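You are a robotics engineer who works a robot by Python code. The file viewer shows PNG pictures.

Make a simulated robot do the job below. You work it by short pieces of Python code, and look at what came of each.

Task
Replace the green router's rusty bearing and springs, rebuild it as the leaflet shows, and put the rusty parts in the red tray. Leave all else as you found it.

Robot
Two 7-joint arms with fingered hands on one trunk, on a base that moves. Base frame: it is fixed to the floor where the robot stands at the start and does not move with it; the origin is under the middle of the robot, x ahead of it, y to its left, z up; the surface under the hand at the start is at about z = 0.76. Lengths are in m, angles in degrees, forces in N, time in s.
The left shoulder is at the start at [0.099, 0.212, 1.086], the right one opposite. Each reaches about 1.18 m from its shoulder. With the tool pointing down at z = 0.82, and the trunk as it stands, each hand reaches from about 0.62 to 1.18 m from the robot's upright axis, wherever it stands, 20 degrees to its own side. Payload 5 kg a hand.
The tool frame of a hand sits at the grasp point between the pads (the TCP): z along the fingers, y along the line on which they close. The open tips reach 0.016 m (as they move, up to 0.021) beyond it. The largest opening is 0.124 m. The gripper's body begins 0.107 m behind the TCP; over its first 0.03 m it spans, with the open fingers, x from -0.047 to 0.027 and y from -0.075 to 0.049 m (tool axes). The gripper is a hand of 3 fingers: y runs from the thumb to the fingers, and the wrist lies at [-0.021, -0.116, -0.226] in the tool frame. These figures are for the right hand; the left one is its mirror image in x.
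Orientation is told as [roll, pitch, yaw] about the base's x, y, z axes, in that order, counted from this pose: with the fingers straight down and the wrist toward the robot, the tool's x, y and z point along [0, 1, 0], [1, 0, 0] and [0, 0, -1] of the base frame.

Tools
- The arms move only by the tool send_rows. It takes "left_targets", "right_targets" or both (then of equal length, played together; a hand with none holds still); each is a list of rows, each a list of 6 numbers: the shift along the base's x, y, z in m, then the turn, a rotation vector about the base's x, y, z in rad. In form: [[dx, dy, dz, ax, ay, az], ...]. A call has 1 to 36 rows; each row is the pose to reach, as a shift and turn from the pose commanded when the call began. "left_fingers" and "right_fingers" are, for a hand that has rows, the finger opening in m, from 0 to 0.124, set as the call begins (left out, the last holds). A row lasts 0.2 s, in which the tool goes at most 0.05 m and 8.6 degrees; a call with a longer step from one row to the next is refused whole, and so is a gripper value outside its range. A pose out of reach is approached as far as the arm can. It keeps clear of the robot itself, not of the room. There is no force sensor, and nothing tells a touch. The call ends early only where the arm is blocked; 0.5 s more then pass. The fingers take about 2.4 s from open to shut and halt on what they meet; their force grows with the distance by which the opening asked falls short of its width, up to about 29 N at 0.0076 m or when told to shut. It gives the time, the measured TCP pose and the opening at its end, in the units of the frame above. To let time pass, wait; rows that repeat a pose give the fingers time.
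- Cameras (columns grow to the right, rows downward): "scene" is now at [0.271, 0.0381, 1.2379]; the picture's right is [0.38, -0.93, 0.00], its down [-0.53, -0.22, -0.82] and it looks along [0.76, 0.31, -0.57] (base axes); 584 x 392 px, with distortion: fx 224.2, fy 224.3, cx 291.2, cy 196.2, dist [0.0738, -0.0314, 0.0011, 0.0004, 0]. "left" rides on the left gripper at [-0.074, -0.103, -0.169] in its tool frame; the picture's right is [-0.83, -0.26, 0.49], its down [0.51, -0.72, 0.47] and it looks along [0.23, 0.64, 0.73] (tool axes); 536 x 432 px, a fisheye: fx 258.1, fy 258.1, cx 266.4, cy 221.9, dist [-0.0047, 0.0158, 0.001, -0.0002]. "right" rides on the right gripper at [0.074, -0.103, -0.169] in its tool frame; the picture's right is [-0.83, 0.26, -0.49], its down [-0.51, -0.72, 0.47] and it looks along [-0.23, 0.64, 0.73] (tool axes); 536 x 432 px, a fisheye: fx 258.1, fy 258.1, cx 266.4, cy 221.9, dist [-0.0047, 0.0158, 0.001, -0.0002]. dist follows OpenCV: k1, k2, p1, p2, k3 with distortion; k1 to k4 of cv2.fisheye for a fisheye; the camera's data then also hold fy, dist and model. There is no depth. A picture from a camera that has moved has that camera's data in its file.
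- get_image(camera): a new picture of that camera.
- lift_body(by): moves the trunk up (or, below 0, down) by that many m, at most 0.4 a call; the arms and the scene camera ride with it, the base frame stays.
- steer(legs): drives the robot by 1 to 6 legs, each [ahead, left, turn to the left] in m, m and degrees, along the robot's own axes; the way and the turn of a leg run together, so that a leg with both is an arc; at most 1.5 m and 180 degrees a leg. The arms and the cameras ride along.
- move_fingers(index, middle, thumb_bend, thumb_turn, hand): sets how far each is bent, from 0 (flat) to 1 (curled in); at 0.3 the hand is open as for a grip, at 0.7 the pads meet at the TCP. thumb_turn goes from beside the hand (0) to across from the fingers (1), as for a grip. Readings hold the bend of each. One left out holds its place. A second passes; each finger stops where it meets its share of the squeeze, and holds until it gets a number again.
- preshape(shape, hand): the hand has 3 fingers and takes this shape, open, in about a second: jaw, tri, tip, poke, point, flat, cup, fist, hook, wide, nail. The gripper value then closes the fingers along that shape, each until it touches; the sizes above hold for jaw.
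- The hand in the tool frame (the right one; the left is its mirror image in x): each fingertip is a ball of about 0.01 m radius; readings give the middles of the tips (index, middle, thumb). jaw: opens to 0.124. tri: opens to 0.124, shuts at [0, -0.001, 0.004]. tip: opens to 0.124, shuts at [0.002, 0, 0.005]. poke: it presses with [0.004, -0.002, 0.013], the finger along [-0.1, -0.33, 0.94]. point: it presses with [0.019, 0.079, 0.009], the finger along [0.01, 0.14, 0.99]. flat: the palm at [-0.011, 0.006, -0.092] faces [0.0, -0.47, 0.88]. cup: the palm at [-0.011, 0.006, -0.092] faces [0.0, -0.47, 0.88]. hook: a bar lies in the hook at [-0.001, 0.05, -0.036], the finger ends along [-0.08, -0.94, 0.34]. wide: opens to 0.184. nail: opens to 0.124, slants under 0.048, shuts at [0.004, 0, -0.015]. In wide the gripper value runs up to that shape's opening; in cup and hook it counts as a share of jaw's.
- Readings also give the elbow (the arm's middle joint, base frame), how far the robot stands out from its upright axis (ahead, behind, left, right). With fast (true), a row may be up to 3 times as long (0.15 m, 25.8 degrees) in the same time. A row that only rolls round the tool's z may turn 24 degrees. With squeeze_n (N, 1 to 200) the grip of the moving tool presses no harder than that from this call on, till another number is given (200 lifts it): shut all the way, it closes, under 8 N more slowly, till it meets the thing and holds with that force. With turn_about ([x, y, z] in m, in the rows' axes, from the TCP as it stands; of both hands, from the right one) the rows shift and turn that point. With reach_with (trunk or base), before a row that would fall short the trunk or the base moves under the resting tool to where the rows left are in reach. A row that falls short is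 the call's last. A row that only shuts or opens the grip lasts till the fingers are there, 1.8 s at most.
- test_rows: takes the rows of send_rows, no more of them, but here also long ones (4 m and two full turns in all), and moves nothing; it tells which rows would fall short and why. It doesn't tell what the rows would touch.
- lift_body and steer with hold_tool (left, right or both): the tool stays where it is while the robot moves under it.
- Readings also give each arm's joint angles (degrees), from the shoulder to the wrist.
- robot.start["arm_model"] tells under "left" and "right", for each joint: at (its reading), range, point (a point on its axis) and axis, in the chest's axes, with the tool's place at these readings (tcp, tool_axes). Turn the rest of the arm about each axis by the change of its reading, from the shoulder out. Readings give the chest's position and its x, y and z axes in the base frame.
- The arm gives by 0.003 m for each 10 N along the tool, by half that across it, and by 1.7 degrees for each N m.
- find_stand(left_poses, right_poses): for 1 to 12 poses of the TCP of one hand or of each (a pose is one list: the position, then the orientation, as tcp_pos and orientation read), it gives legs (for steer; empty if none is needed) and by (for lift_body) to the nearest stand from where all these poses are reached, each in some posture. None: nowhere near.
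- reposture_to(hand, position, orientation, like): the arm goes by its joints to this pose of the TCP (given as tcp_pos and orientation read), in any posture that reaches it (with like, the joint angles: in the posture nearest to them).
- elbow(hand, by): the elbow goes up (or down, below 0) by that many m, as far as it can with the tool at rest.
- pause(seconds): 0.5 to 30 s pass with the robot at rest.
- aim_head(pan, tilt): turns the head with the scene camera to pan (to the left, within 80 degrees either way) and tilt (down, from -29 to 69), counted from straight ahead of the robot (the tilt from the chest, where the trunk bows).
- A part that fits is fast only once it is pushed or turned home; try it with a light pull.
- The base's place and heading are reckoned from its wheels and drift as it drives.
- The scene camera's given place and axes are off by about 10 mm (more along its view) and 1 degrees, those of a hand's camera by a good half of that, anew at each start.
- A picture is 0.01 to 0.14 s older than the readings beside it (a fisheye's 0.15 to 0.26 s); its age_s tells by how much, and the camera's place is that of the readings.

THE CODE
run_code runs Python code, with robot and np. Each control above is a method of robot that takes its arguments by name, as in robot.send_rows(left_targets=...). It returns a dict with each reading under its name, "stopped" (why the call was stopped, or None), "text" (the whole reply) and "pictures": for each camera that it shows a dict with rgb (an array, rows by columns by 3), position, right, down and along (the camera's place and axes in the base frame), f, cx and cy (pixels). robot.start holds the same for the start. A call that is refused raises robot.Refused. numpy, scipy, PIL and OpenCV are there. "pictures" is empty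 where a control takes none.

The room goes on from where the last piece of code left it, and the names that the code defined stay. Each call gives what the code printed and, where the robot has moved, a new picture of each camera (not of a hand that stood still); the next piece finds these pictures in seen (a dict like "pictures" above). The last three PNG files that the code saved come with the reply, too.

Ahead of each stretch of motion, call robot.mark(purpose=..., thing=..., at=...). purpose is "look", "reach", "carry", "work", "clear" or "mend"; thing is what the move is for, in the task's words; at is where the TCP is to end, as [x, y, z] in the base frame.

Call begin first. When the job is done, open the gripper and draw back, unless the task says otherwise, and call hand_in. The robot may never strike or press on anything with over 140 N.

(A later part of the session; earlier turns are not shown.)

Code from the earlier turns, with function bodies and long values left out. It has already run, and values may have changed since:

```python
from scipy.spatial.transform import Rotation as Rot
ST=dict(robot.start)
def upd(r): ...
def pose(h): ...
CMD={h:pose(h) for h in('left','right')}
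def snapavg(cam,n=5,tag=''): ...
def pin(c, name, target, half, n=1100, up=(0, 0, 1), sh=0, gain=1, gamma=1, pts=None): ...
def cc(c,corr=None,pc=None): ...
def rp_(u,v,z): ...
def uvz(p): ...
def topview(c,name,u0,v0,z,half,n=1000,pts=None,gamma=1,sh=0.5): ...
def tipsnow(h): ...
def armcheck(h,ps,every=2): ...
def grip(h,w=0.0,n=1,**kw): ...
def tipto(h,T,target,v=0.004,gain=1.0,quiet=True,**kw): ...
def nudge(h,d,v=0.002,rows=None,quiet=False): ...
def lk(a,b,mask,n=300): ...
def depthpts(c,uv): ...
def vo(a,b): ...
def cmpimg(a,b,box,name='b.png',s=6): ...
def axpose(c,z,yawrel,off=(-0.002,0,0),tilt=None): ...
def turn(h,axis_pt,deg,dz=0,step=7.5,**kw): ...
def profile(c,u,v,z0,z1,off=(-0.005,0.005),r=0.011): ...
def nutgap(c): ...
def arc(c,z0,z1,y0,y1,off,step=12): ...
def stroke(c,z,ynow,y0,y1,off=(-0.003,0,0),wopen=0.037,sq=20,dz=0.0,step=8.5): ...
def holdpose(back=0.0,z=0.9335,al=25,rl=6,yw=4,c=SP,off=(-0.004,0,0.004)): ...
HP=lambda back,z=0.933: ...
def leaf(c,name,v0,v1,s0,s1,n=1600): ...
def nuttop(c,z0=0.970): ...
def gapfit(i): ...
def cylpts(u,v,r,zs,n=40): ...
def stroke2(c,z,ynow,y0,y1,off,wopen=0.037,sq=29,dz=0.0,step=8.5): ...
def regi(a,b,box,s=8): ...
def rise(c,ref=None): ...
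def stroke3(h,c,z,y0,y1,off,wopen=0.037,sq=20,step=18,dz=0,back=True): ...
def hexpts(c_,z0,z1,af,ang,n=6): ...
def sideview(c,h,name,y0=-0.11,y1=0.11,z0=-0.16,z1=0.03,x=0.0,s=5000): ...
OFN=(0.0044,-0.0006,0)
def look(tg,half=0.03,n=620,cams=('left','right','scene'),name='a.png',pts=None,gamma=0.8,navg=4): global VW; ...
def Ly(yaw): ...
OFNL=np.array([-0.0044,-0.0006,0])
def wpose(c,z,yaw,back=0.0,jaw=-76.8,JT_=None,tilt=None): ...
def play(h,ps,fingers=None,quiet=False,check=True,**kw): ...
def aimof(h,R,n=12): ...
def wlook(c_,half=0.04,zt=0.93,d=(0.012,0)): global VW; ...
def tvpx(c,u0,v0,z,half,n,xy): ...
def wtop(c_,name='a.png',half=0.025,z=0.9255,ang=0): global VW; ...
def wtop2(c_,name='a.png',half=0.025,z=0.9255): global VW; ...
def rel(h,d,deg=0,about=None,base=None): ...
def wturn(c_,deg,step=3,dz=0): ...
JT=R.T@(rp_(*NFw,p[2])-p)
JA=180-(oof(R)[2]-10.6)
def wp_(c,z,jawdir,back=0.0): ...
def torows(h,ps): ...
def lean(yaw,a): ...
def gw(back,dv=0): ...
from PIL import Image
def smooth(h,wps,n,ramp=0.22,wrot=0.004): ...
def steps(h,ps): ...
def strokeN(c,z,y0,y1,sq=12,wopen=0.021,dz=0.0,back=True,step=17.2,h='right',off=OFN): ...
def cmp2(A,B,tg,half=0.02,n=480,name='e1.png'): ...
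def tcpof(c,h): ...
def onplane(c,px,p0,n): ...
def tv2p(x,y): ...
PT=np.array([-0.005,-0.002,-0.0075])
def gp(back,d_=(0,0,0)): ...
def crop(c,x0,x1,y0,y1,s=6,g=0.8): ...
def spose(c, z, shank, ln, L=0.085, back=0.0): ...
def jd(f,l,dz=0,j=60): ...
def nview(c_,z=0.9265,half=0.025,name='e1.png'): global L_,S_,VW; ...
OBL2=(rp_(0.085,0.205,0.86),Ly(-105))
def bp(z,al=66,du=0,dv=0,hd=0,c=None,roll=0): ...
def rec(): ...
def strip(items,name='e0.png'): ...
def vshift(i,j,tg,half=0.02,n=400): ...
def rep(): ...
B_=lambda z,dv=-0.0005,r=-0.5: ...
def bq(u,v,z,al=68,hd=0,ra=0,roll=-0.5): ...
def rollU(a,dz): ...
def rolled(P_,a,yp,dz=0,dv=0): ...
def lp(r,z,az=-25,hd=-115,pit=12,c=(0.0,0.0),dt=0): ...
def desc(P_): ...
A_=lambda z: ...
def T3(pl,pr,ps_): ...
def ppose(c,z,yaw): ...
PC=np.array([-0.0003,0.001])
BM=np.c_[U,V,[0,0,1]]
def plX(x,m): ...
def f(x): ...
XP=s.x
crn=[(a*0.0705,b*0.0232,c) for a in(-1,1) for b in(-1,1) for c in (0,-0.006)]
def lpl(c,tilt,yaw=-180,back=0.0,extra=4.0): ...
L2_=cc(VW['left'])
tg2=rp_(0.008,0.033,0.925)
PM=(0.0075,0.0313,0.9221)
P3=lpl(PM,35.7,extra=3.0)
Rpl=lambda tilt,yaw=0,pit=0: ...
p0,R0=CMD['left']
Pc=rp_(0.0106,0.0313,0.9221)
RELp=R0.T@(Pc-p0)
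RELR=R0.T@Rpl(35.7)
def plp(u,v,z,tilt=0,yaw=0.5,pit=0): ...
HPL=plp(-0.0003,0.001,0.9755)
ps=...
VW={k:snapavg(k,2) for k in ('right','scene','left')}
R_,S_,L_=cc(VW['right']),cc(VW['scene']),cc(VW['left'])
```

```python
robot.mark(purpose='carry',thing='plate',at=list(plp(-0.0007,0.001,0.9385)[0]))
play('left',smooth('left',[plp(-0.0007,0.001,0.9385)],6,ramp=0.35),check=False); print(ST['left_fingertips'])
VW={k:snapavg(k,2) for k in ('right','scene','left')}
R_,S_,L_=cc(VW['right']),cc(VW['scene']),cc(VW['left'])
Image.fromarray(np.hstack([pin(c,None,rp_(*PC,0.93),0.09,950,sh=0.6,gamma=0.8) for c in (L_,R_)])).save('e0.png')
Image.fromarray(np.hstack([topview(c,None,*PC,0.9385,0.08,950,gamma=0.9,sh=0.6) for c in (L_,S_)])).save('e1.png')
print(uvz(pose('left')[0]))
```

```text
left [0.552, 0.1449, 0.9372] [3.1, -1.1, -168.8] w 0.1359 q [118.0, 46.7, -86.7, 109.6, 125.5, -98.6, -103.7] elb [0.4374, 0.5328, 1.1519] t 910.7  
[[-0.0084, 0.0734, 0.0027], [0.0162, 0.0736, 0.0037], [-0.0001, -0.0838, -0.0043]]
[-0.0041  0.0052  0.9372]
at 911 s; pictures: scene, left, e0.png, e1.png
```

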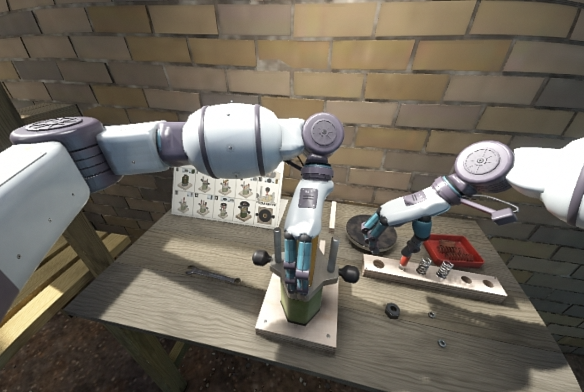

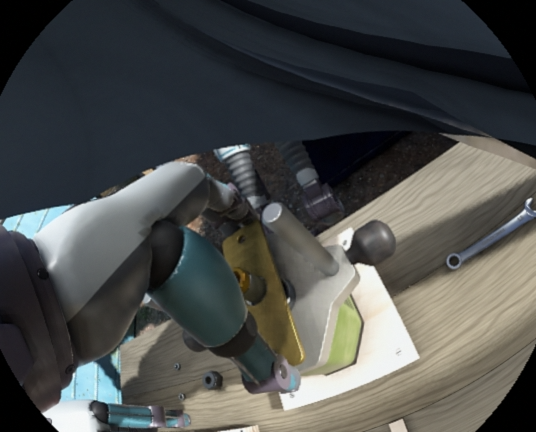

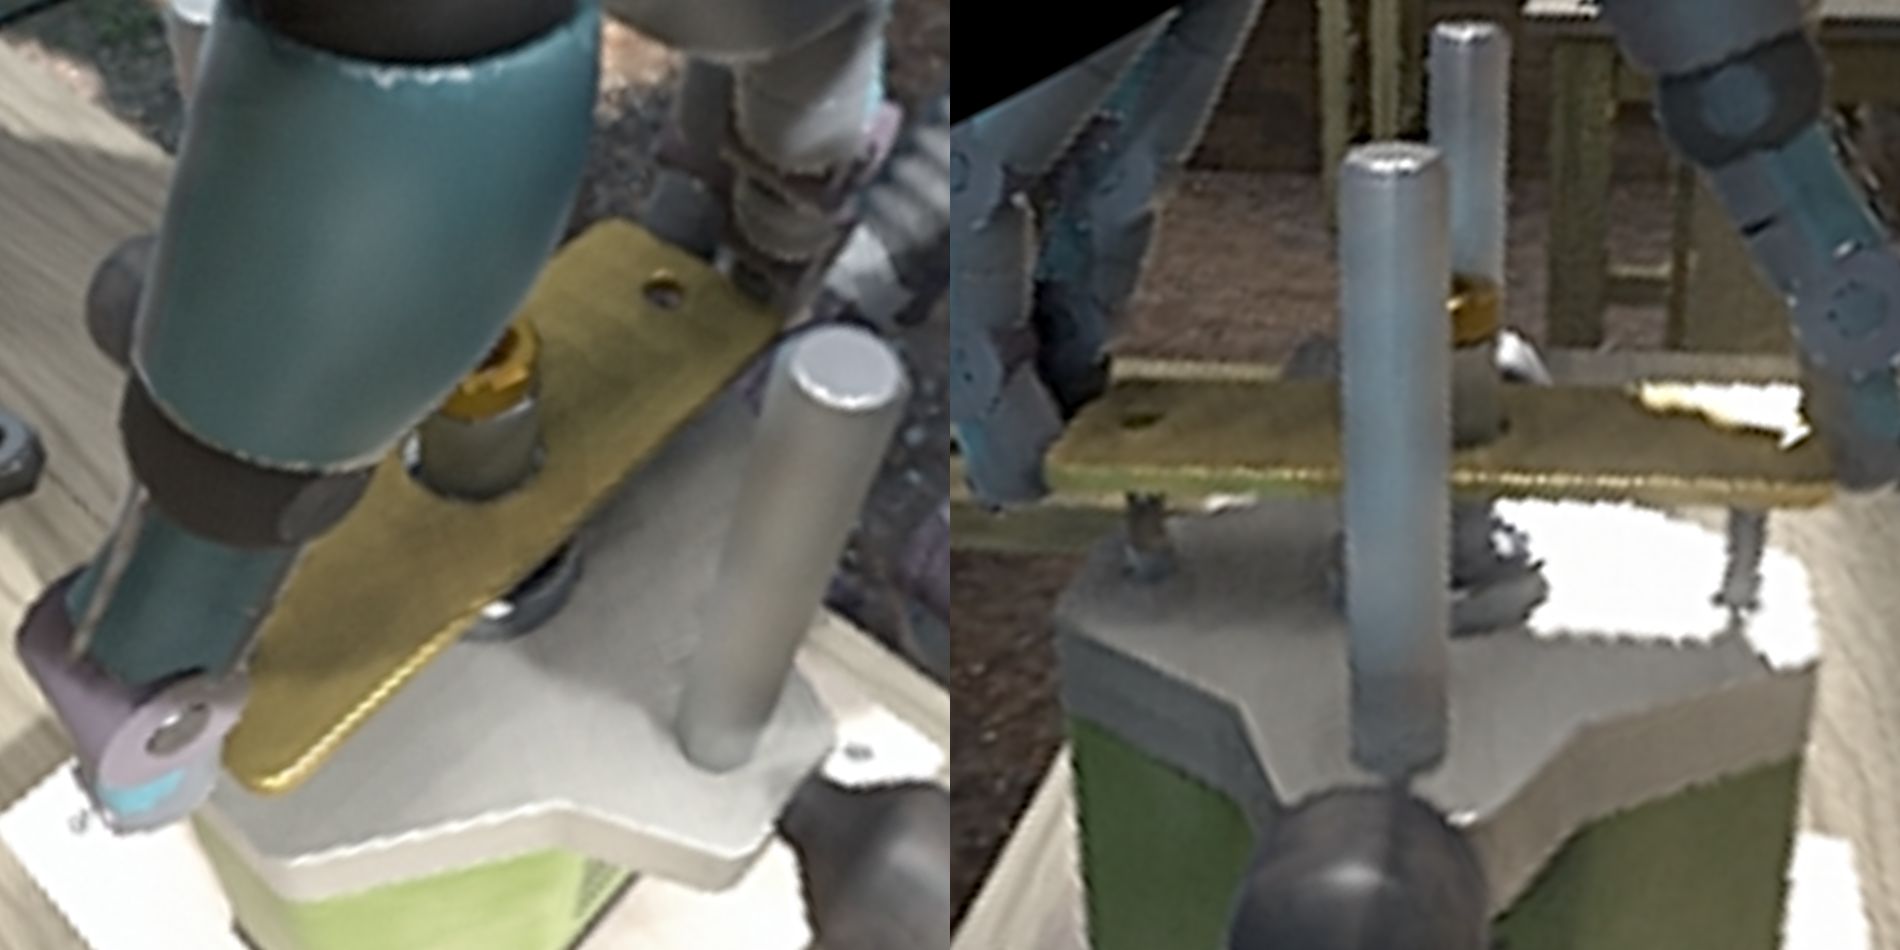

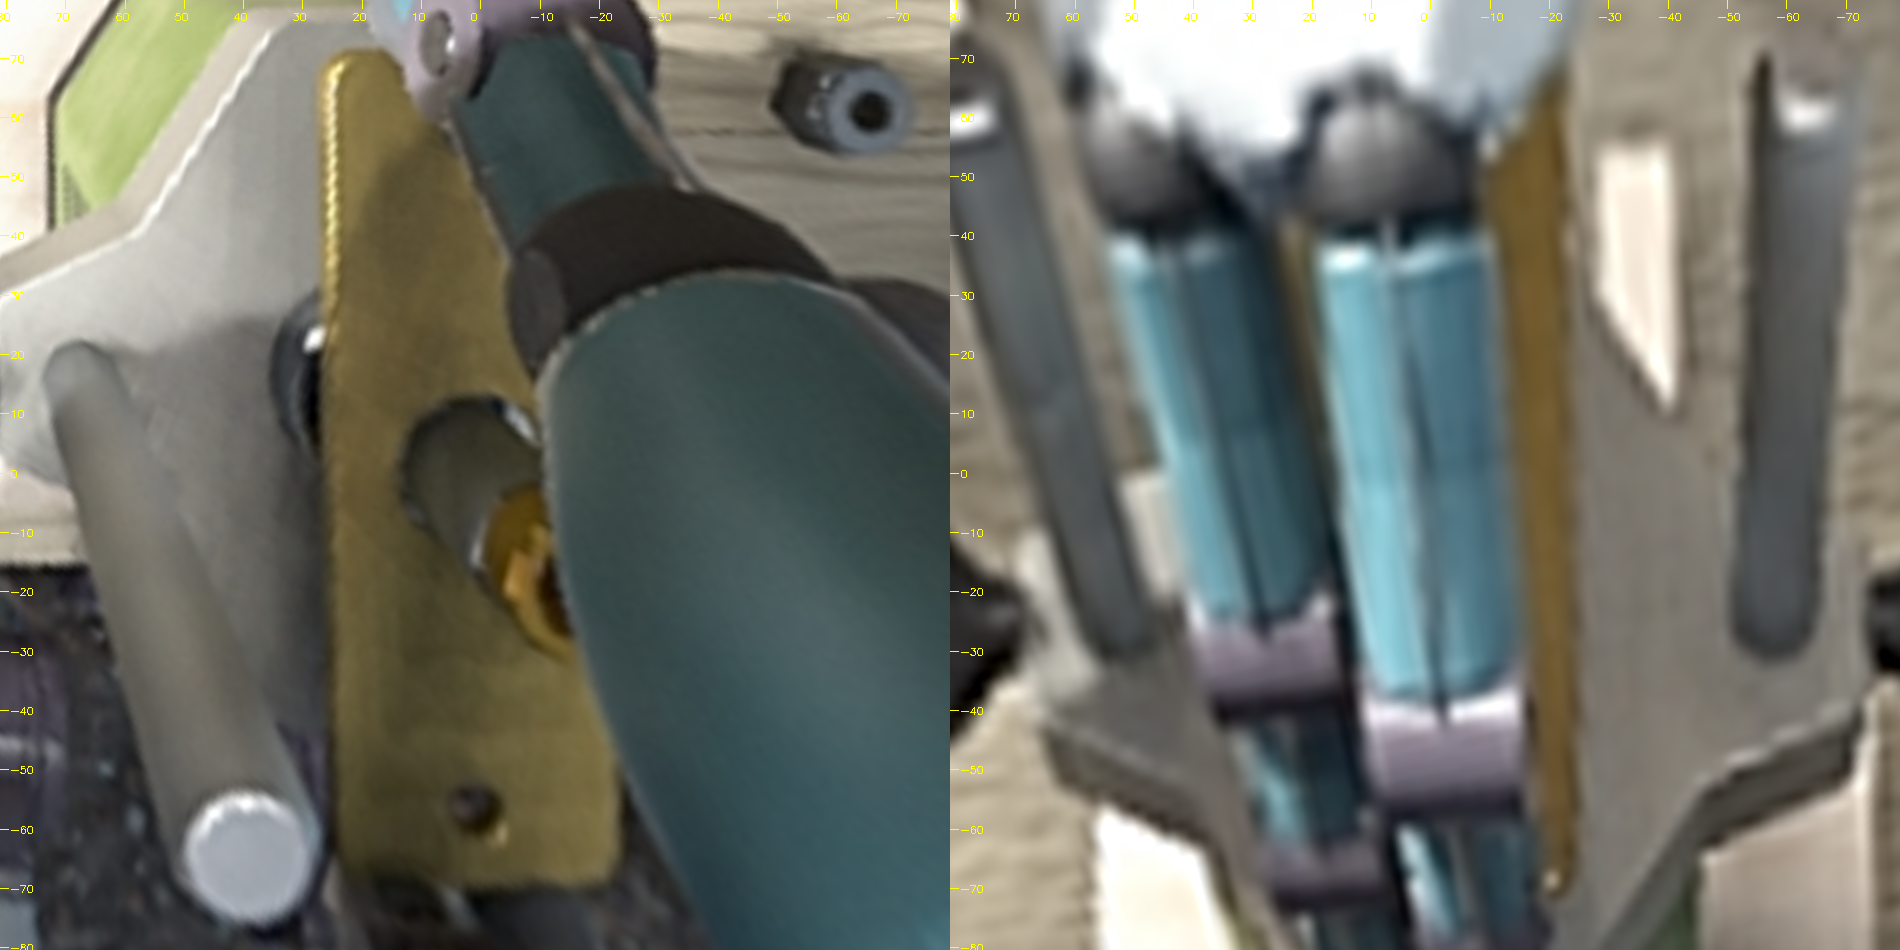

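```python
robot.mark(purpose='carry',thing='plate',at=list(plp(-0.0007,0.001,0.9195)[0]))
play('left',smooth('left',[plp(-0.0007,0.001,0.9197,yaw=0.3)],6,ramp=0.35),check=False); print(ST['left_fingertips'],((pose('left')[0]-CMD['left'][0])*1000).round(1))
VW={k:snapavg(k,2) for k in ('right','scene','left')}
R_,S_,L_=cc(VW['right']),cc(VW['scene']),cc(VW['left'])
Image.fromarray(np.hstack([pin(c,None,rp_(*PC,0.93),0.09,950,sh=0.6,gamma=0.8) for c in (L_,R_)])).save('e0.png')
```

```text
left [0.5518, 0.1449, 0.9184] [3.1, -1.1, -168.9] w 0.1359 q [116.4, 46.6, -86.9, 109.4, 123.9, -97.9, -104.4] elb [0.4389, 0.533, 1.1408] t 912.2  
[[-0.0084, 0.0734, 0.0027], [0.0162, 0.0736, 0.0037], [-0.0001, -0.0838, -0.0043]] [-0.3 -0.7  0.5]
at 912 s; pictures: scene, left, e0.png
```

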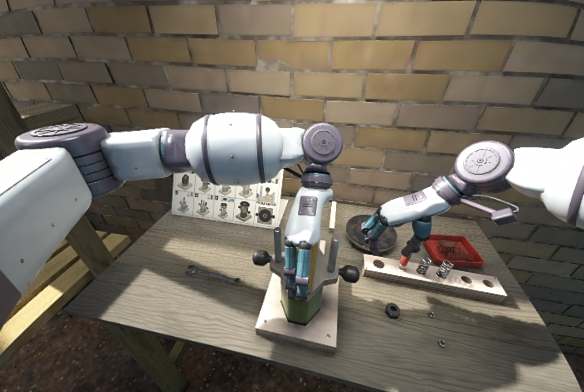

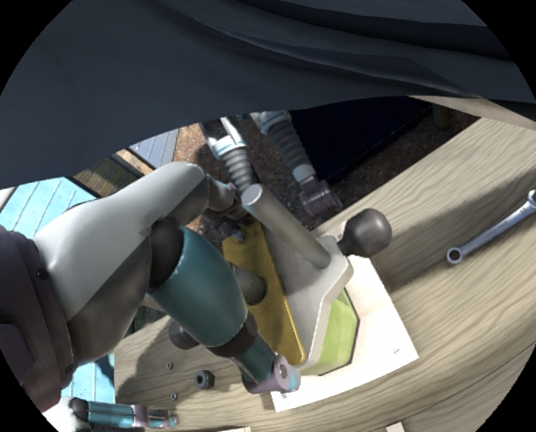

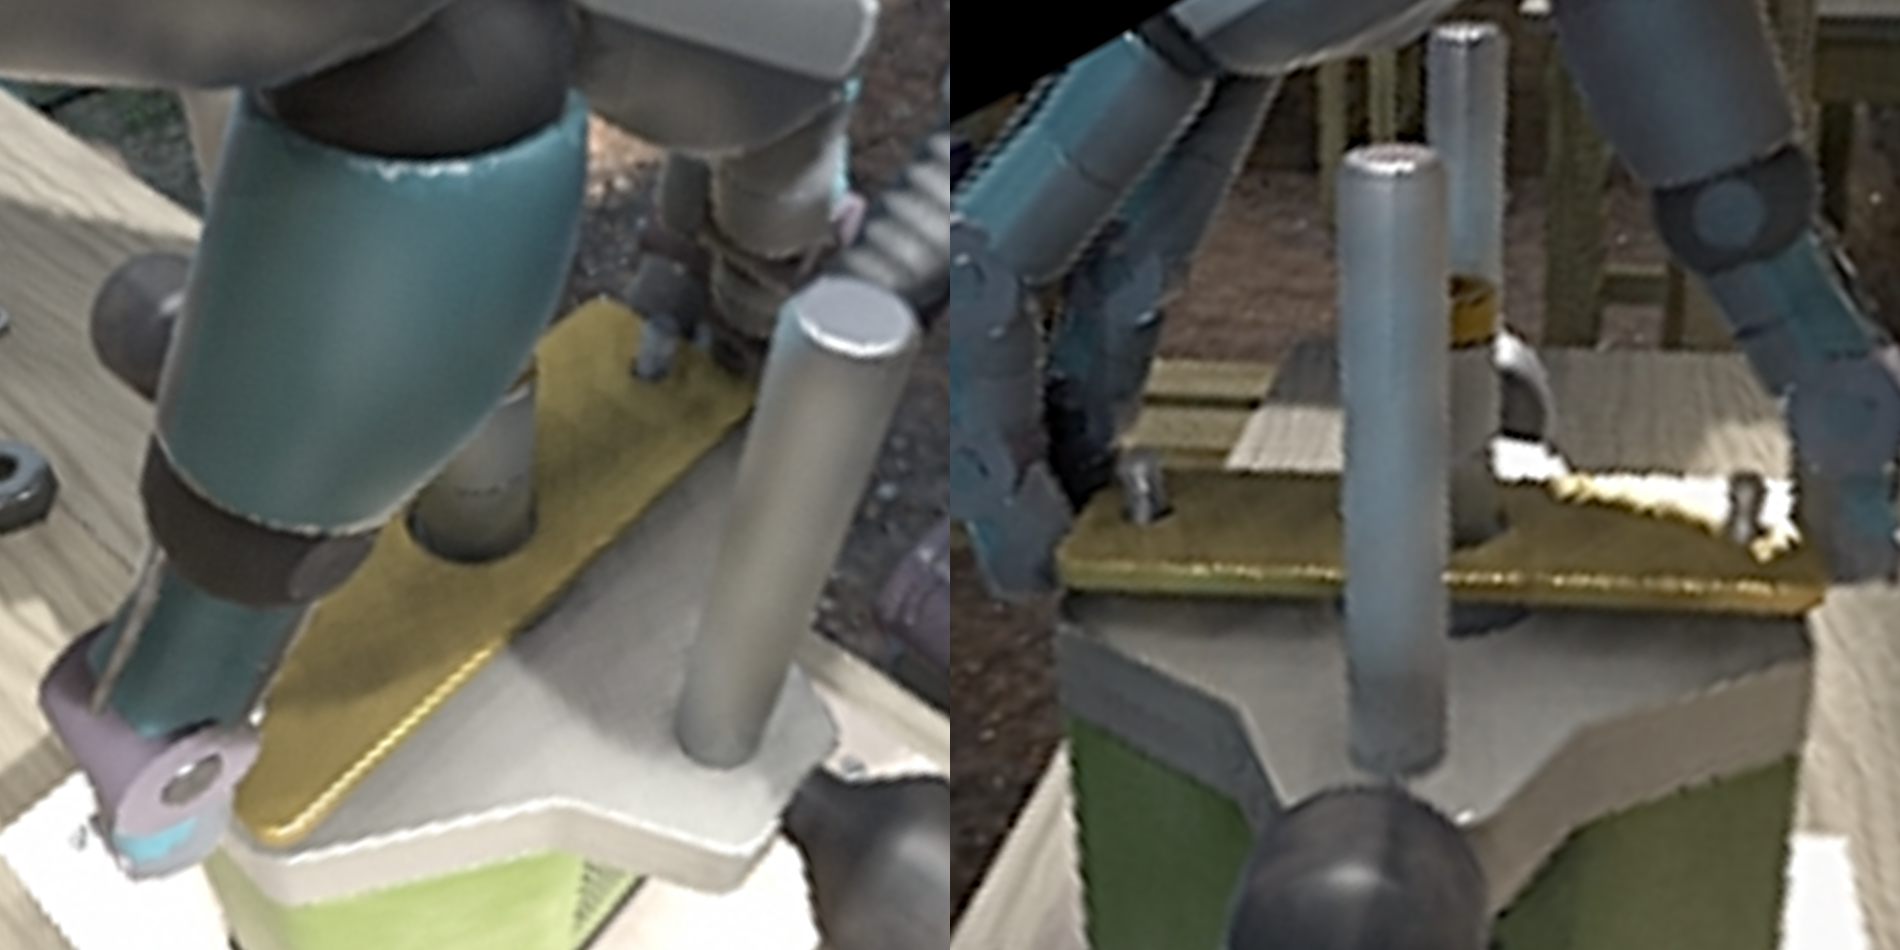

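```python
play('left',[plp(-0.0007,0.001,0.9175,yaw=0.3)],check=False); print(((pose('left')[0]-CMD['left'][0])*1000).round(1))
robot.mark(purpose='clear',thing='plate',at=list(OBL2[0]))
grip('left',0.156,quiet=True)
ps=smooth('left',[plp(-0.0007,0.001,0.97),plp(0.003,0.008,1.03,3),axpose((0.05,0.11),1.04,-150,(0,0,0)),axpose((0.09,0.225),0.96,-115,(0,0,0)),axpose((0.09,0.215),0.90,-107,(0,0,0))],17,ramp=0.18,wrot=0.003)
print(steps('left',ps))
play('left',ps[:5],quiet=True) if False else None
play('left',ps)
r=upd(robot.preshape(shape='nail',hand='left'))
play('left',smooth('left',[OBL2],4),fingers=0.03)
VW={k:snapavg(k,6) for k in ('right','scene','left')}
R_,S_,L_=cc(VW['right']),cc(VW['scene']),cc(VW['left'])
Image.fromarray(np.hstack([pin(c,None,rp_(*PC,0.925),0.085,660,sh=0.6,gamma=0.9) for c in (L_,R_,S_)])).save('e0.png')
Image.fromarray(np.hstack([topview(R_,None,*c0,0.7675,0.02,640,gamma=1.0,sh=0.6) for c0 in ((0.040,-0.318),(-0.0245,-0.321))]+[topview(R_,None,0.021,-0.222,0.781,0.028,640,gamma=1.0,sh=0.6)])).save('e1.png')
```

```text
left [0.5516, 0.1456, 0.9181] [3.2, -1.1, -169.2] w 0.1359 q [116.3, 46.6, -86.9, 109.4, 123.8, -97.9, -104.5] elb [0.4355, 0.5361, 1.1395] t 912.6  
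[-0.5  0.   2.4]
[[-0.0086, 0.0881, -0.0077], [0.0145, 0.0882, -0.0044], [0.0003, -0.089, -0.0079]] give [-0.5 -0.9 -0.2]
(np.float64(0.037), np.float64(8.1))
left [0.6056, 0.3681, 0.9] [-0.1, 0.2, -96.3] w 0.1569 q [119.1, 75.6, -91.2, 105.0, 123.3, -73.3, -73.2] elb [0.2392, 0.6663, 1.156] t 918.1  
left [0.6024, 0.3563, 0.8586] [-0.2, 0.3, -94.8] w 0.0515 q [115.4, 75.2, -91.8, 106.1, 121.2, -68.5, -72.6] elb [0.2429, 0.6629, 1.1432] t 920.8
at 922 s; pictures: scene, left, e0.png, e1.png
```

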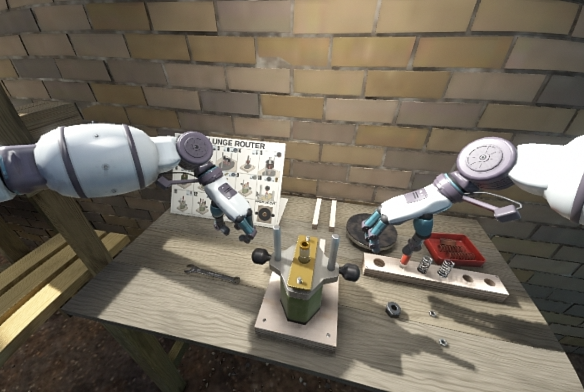

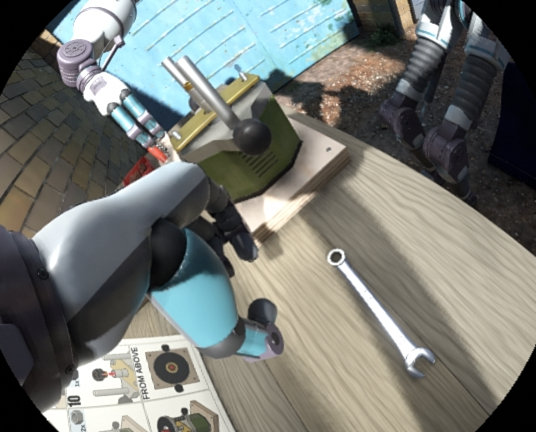

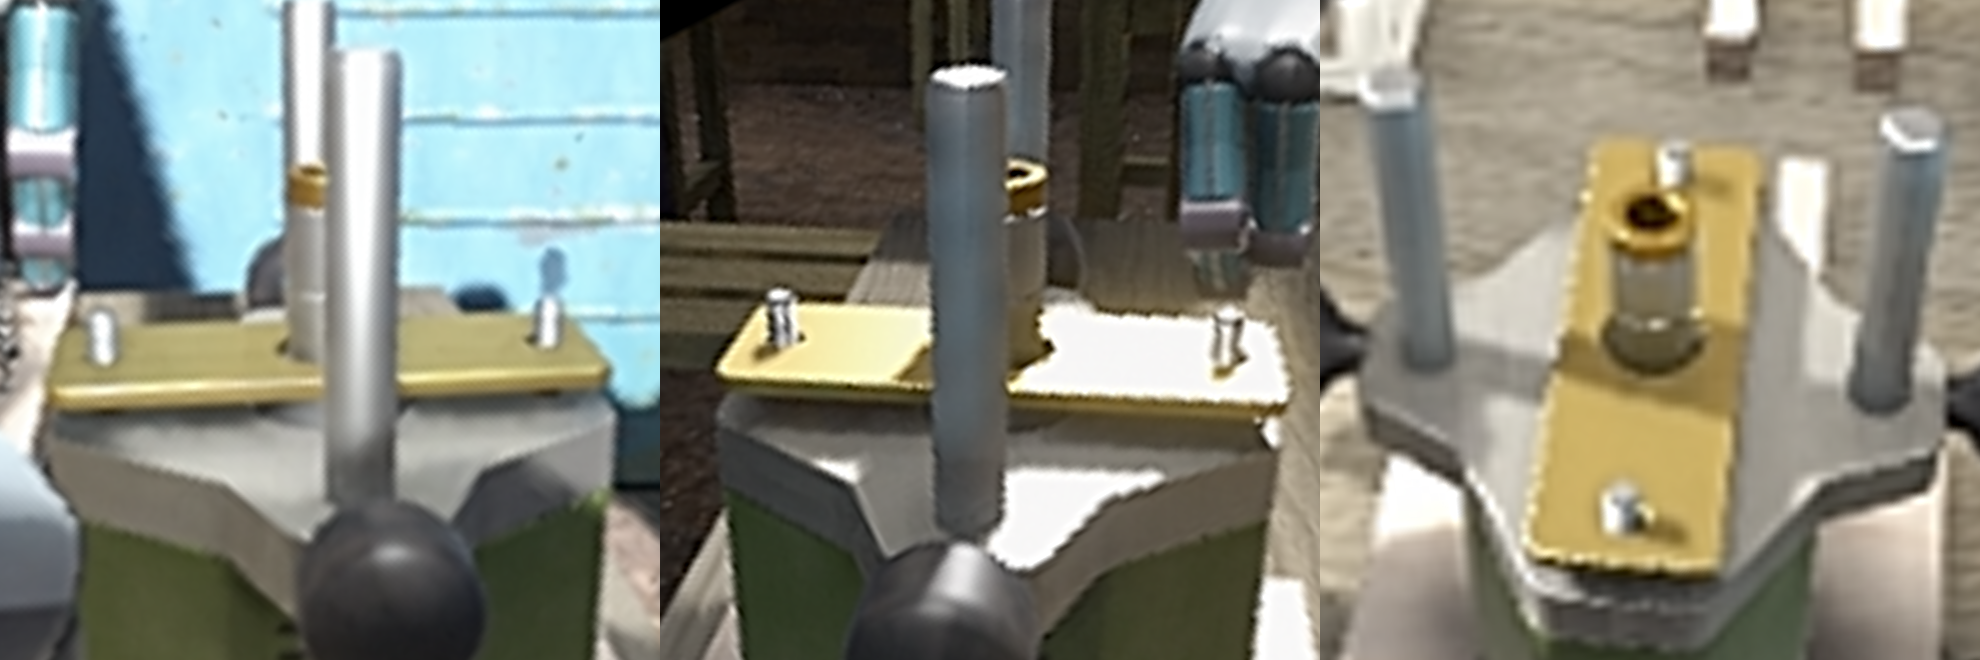

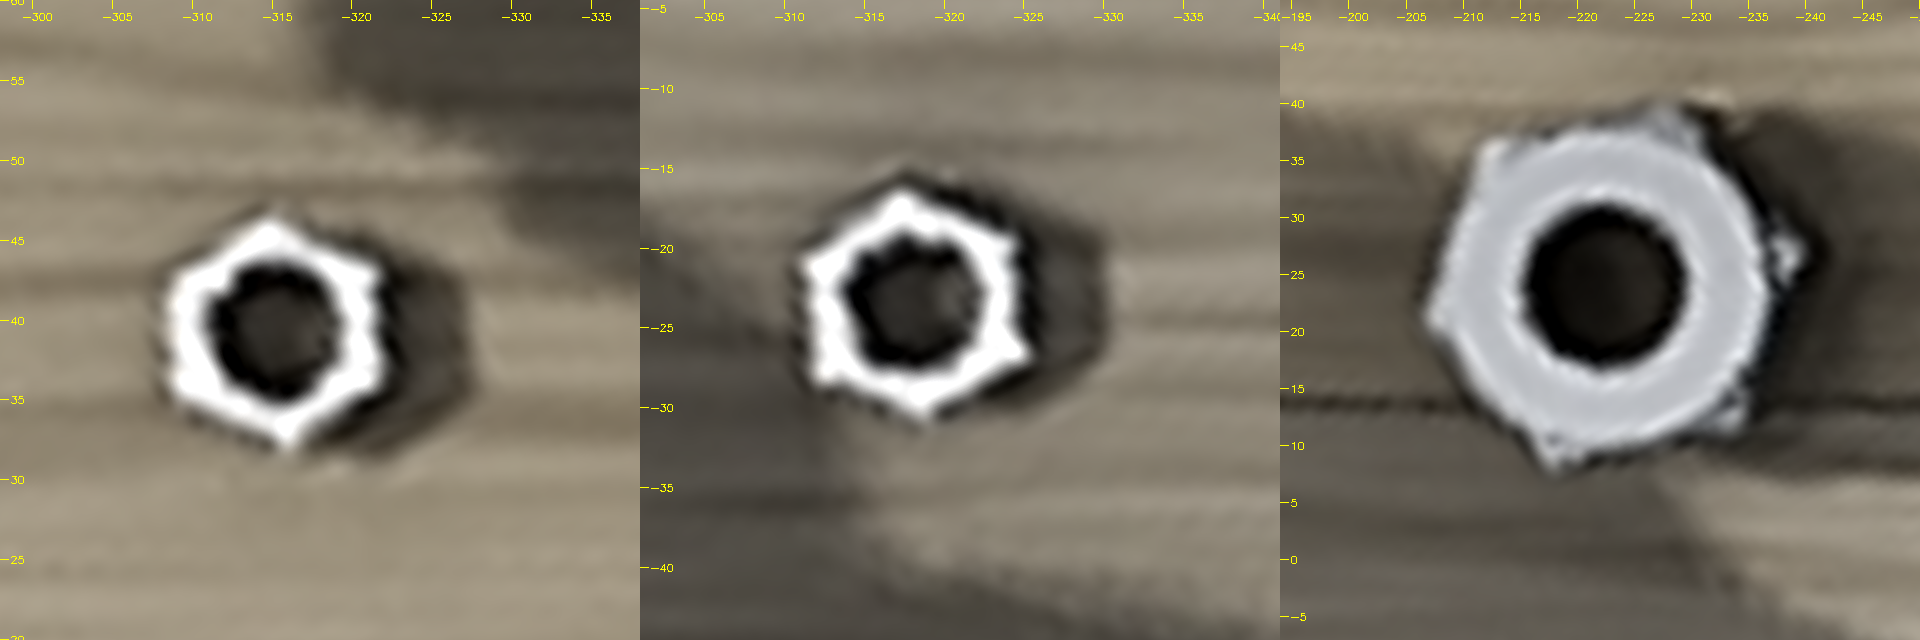

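```python
print(desc(CMD['left']),desc(CMD['right']))
print(OFN,OFNL,PT,JA,JT)
```

```text
(array([0.085, 0.205, 0.86 ]), array([  0. ,   0. , -94.4]), 'yaw_rel -105.0') (array([ 0.1, -0.2,  0.9]), array([  0. ,   0. , 100.6]), 'yaw_rel 90.0')
(0.0044, -0.0006, 0) [-0.0044 -0.0006  0.    ] [-0.005  -0.002  -0.0075] 282.59999999999997 [-0.0993 -0.0074  0.    ]
at 922 s; pictures: none, as the robot has not moved
```

```python
VW={k:snapavg(k,3) for k in ('left','scene','right')}
Image.fromarray(np.clip(VW['scene']['rgb'],0,255).astype(np.uint8)).resize((1752,1176),Image.BICUBIC).save('a.png')
Image.fromarray(np.hstack([np.clip(VW[k]['rgb'],0,255).astype(np.uint8) for k in ('left','right')])).resize((1930,778),Image.BICUBIC).save('b.png')
```

```text
(c, name, u0, v0, z, half, n=1000, pts=None, gamma=1, sh=0.5)
at 922 s; pictures: a.png, b.png
```

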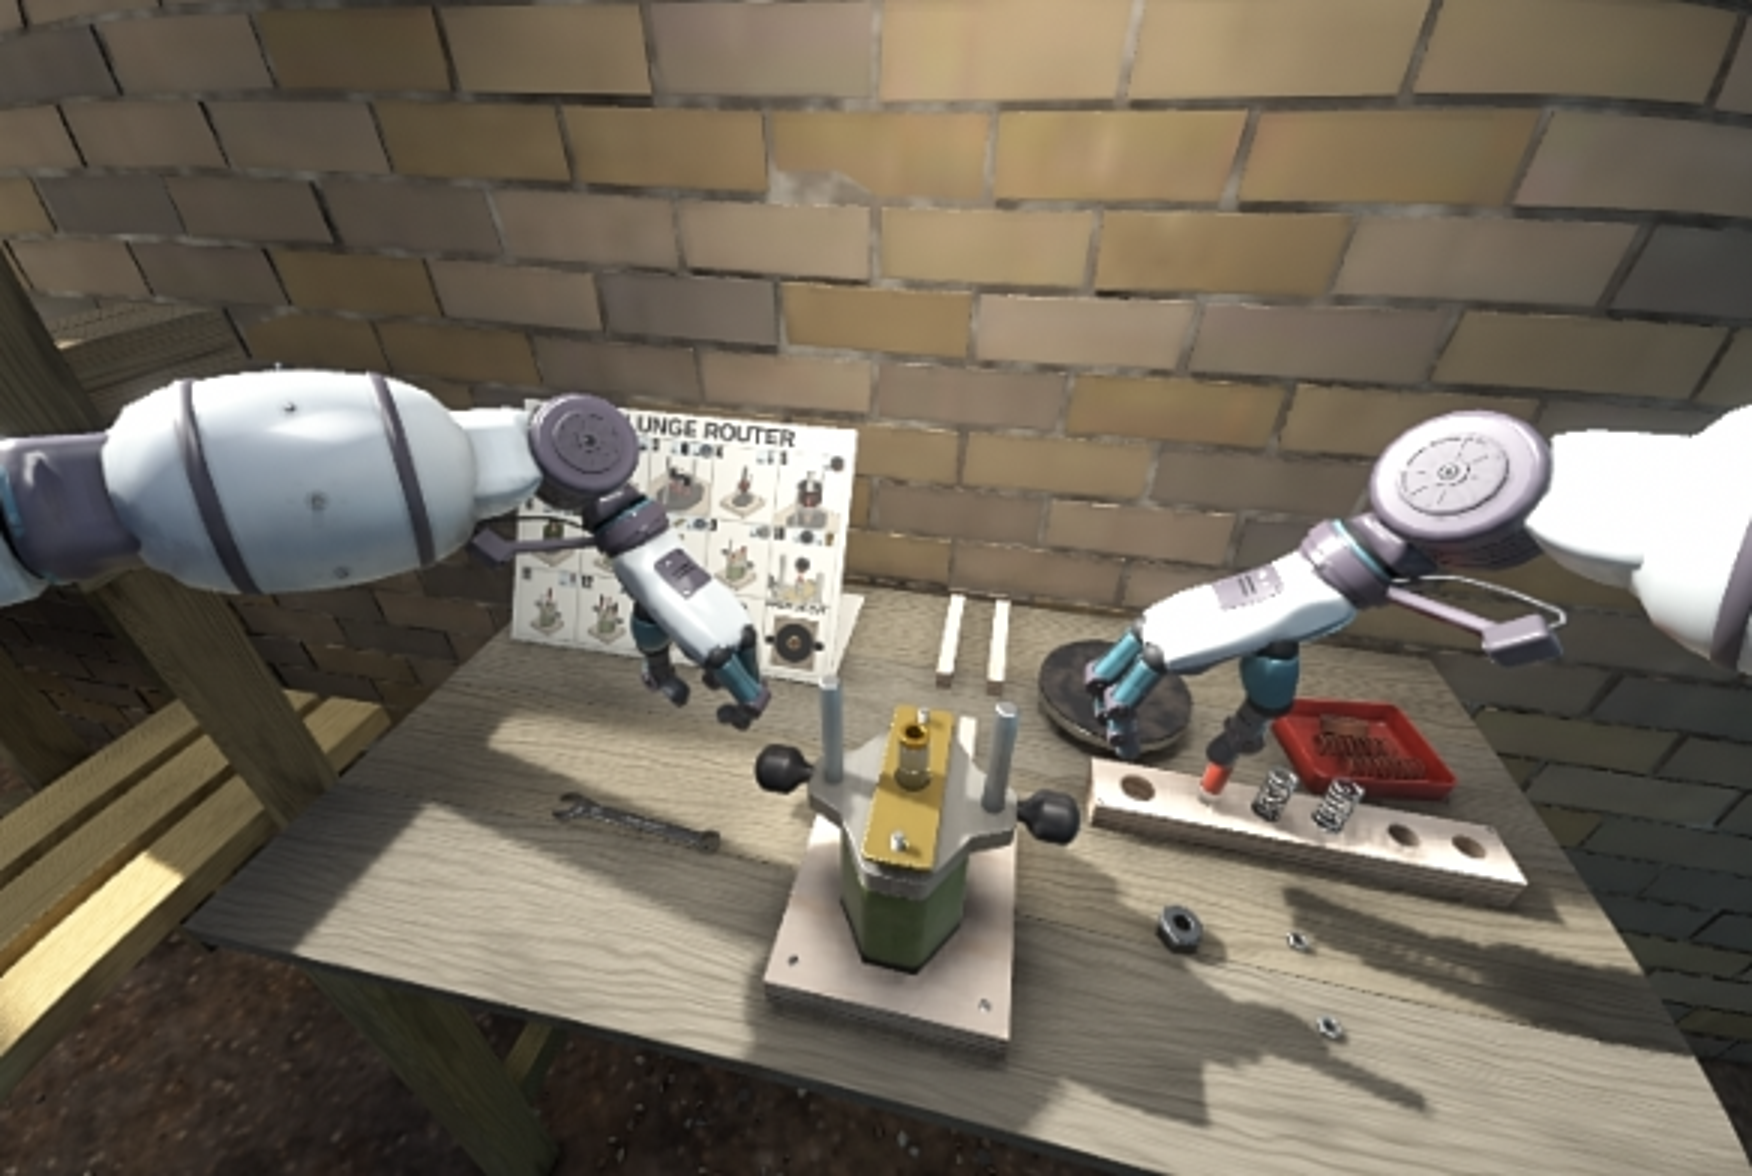

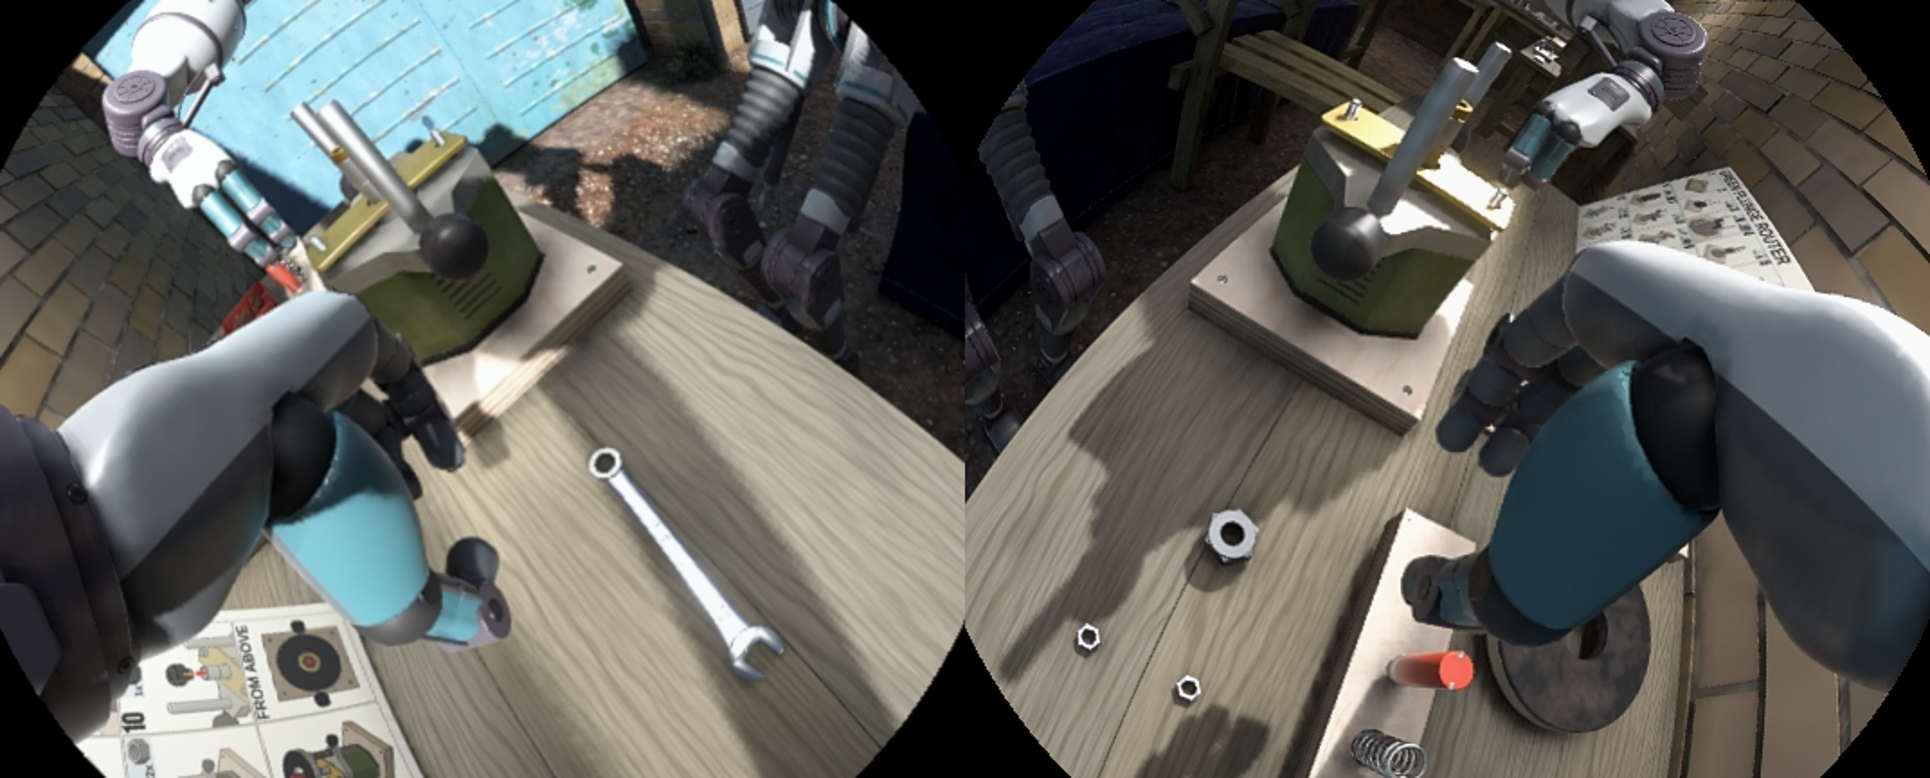

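```python
N1=(0.0393,-0.3153); N2=(-0.0233,-0.3180)
A1=axpose(N1,0.785,94,OFN)
ps=smooth('right',[axpose((0.055,-0.29),0.85,93,OFN),A1],10)
print(steps('right',ps)); armcheck('right',ps,5)
robot.mark(purpose='reach',thing='first nut',at=list(map(float,axpose(N1,0.757,94,OFN)[0])))
upd(robot.preshape(shape='nail',hand='right'))
play('right',ps,fingers=0.023)
print(ST['right_fingertips'],[uvz(q).round(4) for q in tipsnow('right')])
VW={k:snapavg(k,4) for k in ('right','scene')}
R_=cc(VW['right'])
Image.fromarray(np.hstack([topview(R_,None,N1[0],N1[1],0.7675,0.02,800,pts=[rp_(N1[0],N1[1],0.7675)]),pin(R_,None,rp_(N1[0],N1[1],0.78),0.04,800,gamma=0.7,pts=tipsnow('right'))])).save('a.png')
```

```text
(np.float64(0.024), np.float64(0.6))
[ 134.   40. -112.   99.  130.  -51.  -59.] 0.0 elb [-0.2  -0.61  1.23] wr [ 0.12 -0.32  1.12] tcp [ 0.1  -0.21  0.9 ]
[ 131.   49. -113.  102.  129.  -54.  -69.] 0.0 elb [-0.26 -0.65  1.2 ] wr [ 0.09 -0.41  1.07] tcp [ 0.06 -0.29  0.85]
[ 126.   50. -115.  101.  127.  -52.  -75.] 0.0 elb [-0.27 -0.66  1.17] wr [ 0.07 -0.43  1.01] tcp [ 0.04 -0.31  0.78]
right [0.6582, -0.1606, 0.7865] [0.1, 0.1, 104.7] w 0.0227 q [126.1, 50.3, -114.2, 100.6, 127.0, -52.3, -74.4] elb [0.4169, -0.5618, 1.1695] t 925.5  
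[[0.0049, 0.02, -0.0157], [-0.013, -0.0039, -0.0577], [0.0039, -0.0228, -0.0161]] [array([ 0.0378, -0.2949,  0.8022]), array([ 0.0574, -0.3174,  0.8442]), array([ 0.0419, -0.3376,  0.8026])]
at 925 s; pictures: scene, right, left, a.png
```

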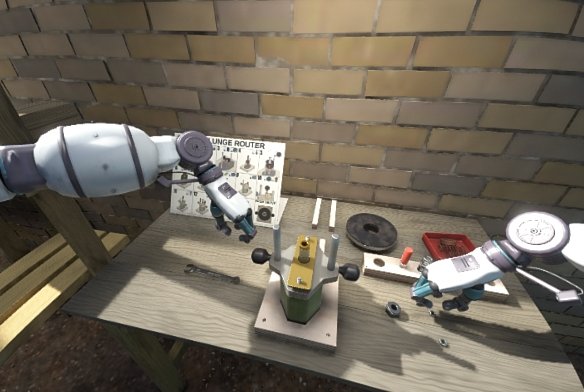

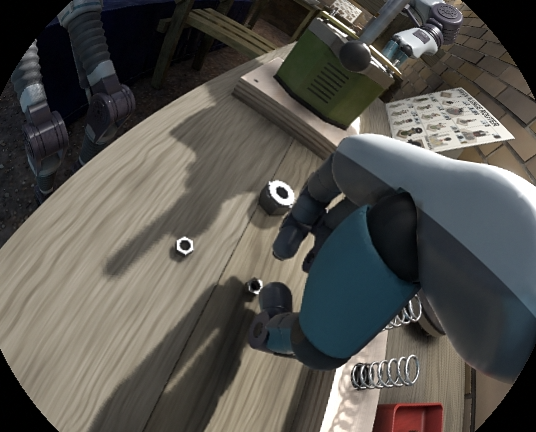

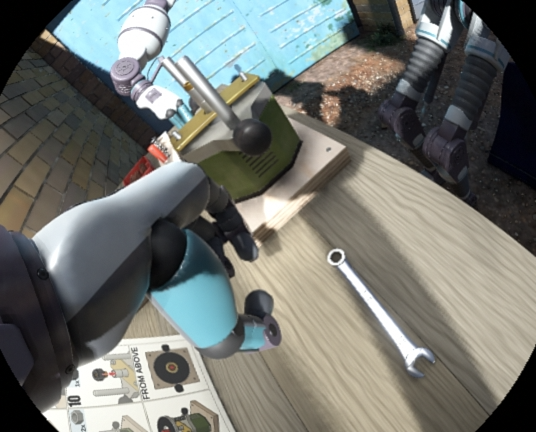

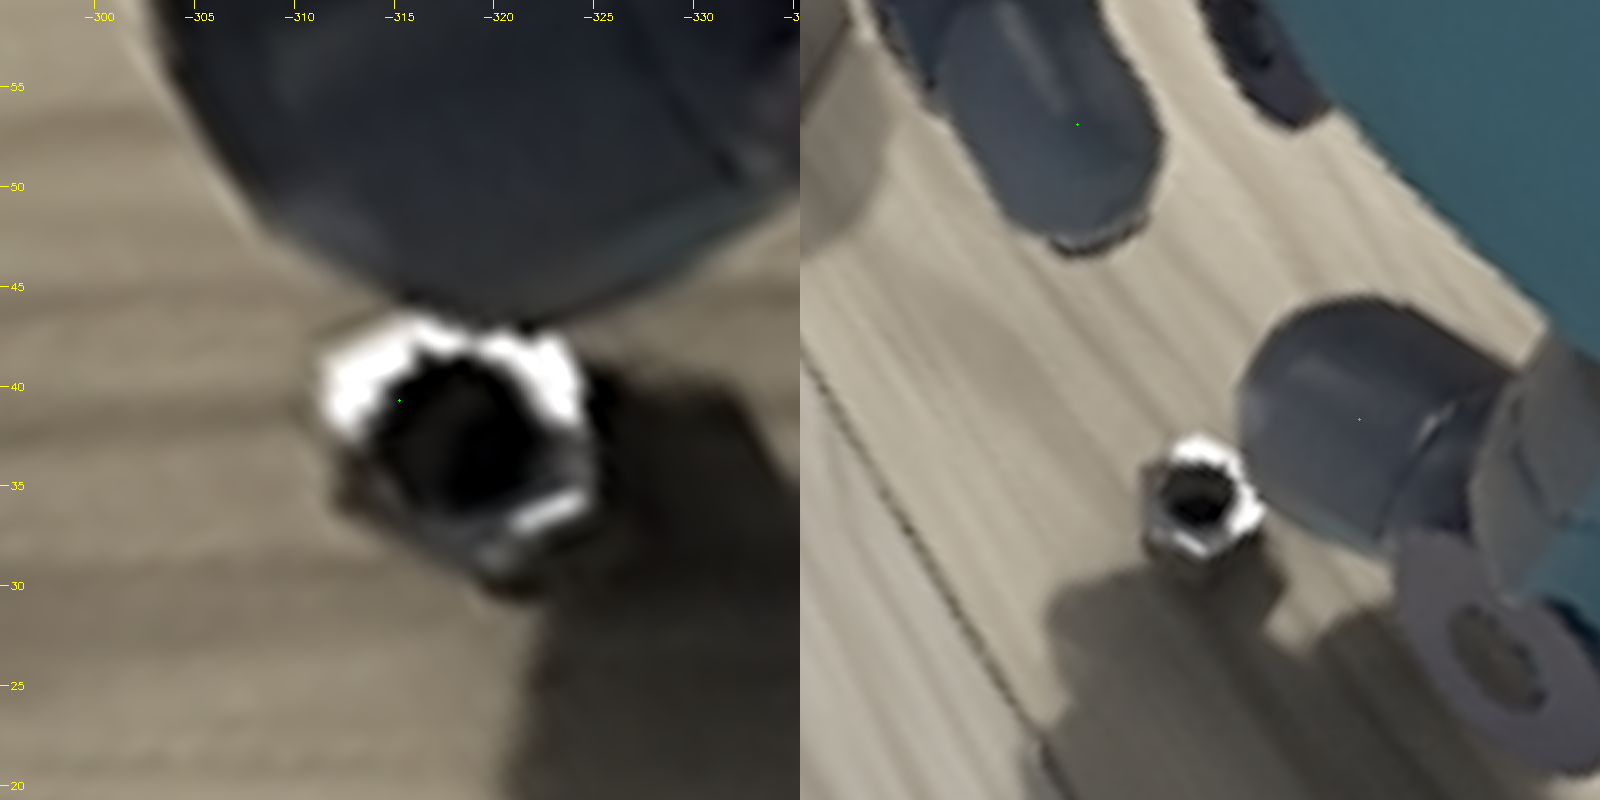

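```python
N1=(0.0368,-0.3178); Y=103
ps=[axpose(N1,0.777,99,OFN),axpose(N1,0.768,Y,OFN),axpose(N1,0.761,Y,OFN),axpose(N1,0.757,Y,OFN)]
print(steps('right',ps))
play('right',ps)
print([uvz(q).round(4) for q in tipsnow('right')])
a=snapavg('right',3)
grip('right',0,squeeze_n=5)
b=snapavg('right',3)
tg=rp_(N1[0],N1[1],0.765)
Image.fromarray(np.hstack([pin(cc(c),None,tg,0.03,800,gamma=0.6,sh=0.6) for c in (a,b)])).save('a.png')
```

```text
(np.float64(0.009), np.float64(5.0))
right [0.6555, -0.1629, 0.7579] [-0.1, 0.0, 113.6] w 0.0235 q [122.2, 48.1, -112.9, 97.0, 127.6, -56.7, -83.8] elb [0.429, -0.5466, 1.152] t 926.7  
[array([ 0.0316, -0.2973,  0.7726]), array([ 0.0545, -0.3172,  0.8156]), array([ 0.0427, -0.339 ,  0.7743])]
right [0.6554, -0.163, 0.7584] [-0.1, 0.1, 113.6] w 0.0062 q [122.3, 48.1, -112.9, 97.0, 127.6, -56.7, -83.8] elb [0.4297, -0.5473, 1.1534] t 928.4  
[[0.0065, 0.0128, -0.014], [-0.0131, -0.0046, -0.0641], [0.0029, -0.0164, -0.0163]] give [-0.  -0.2  1.4]
at 928 s; pictures: scene, right, a.png
```

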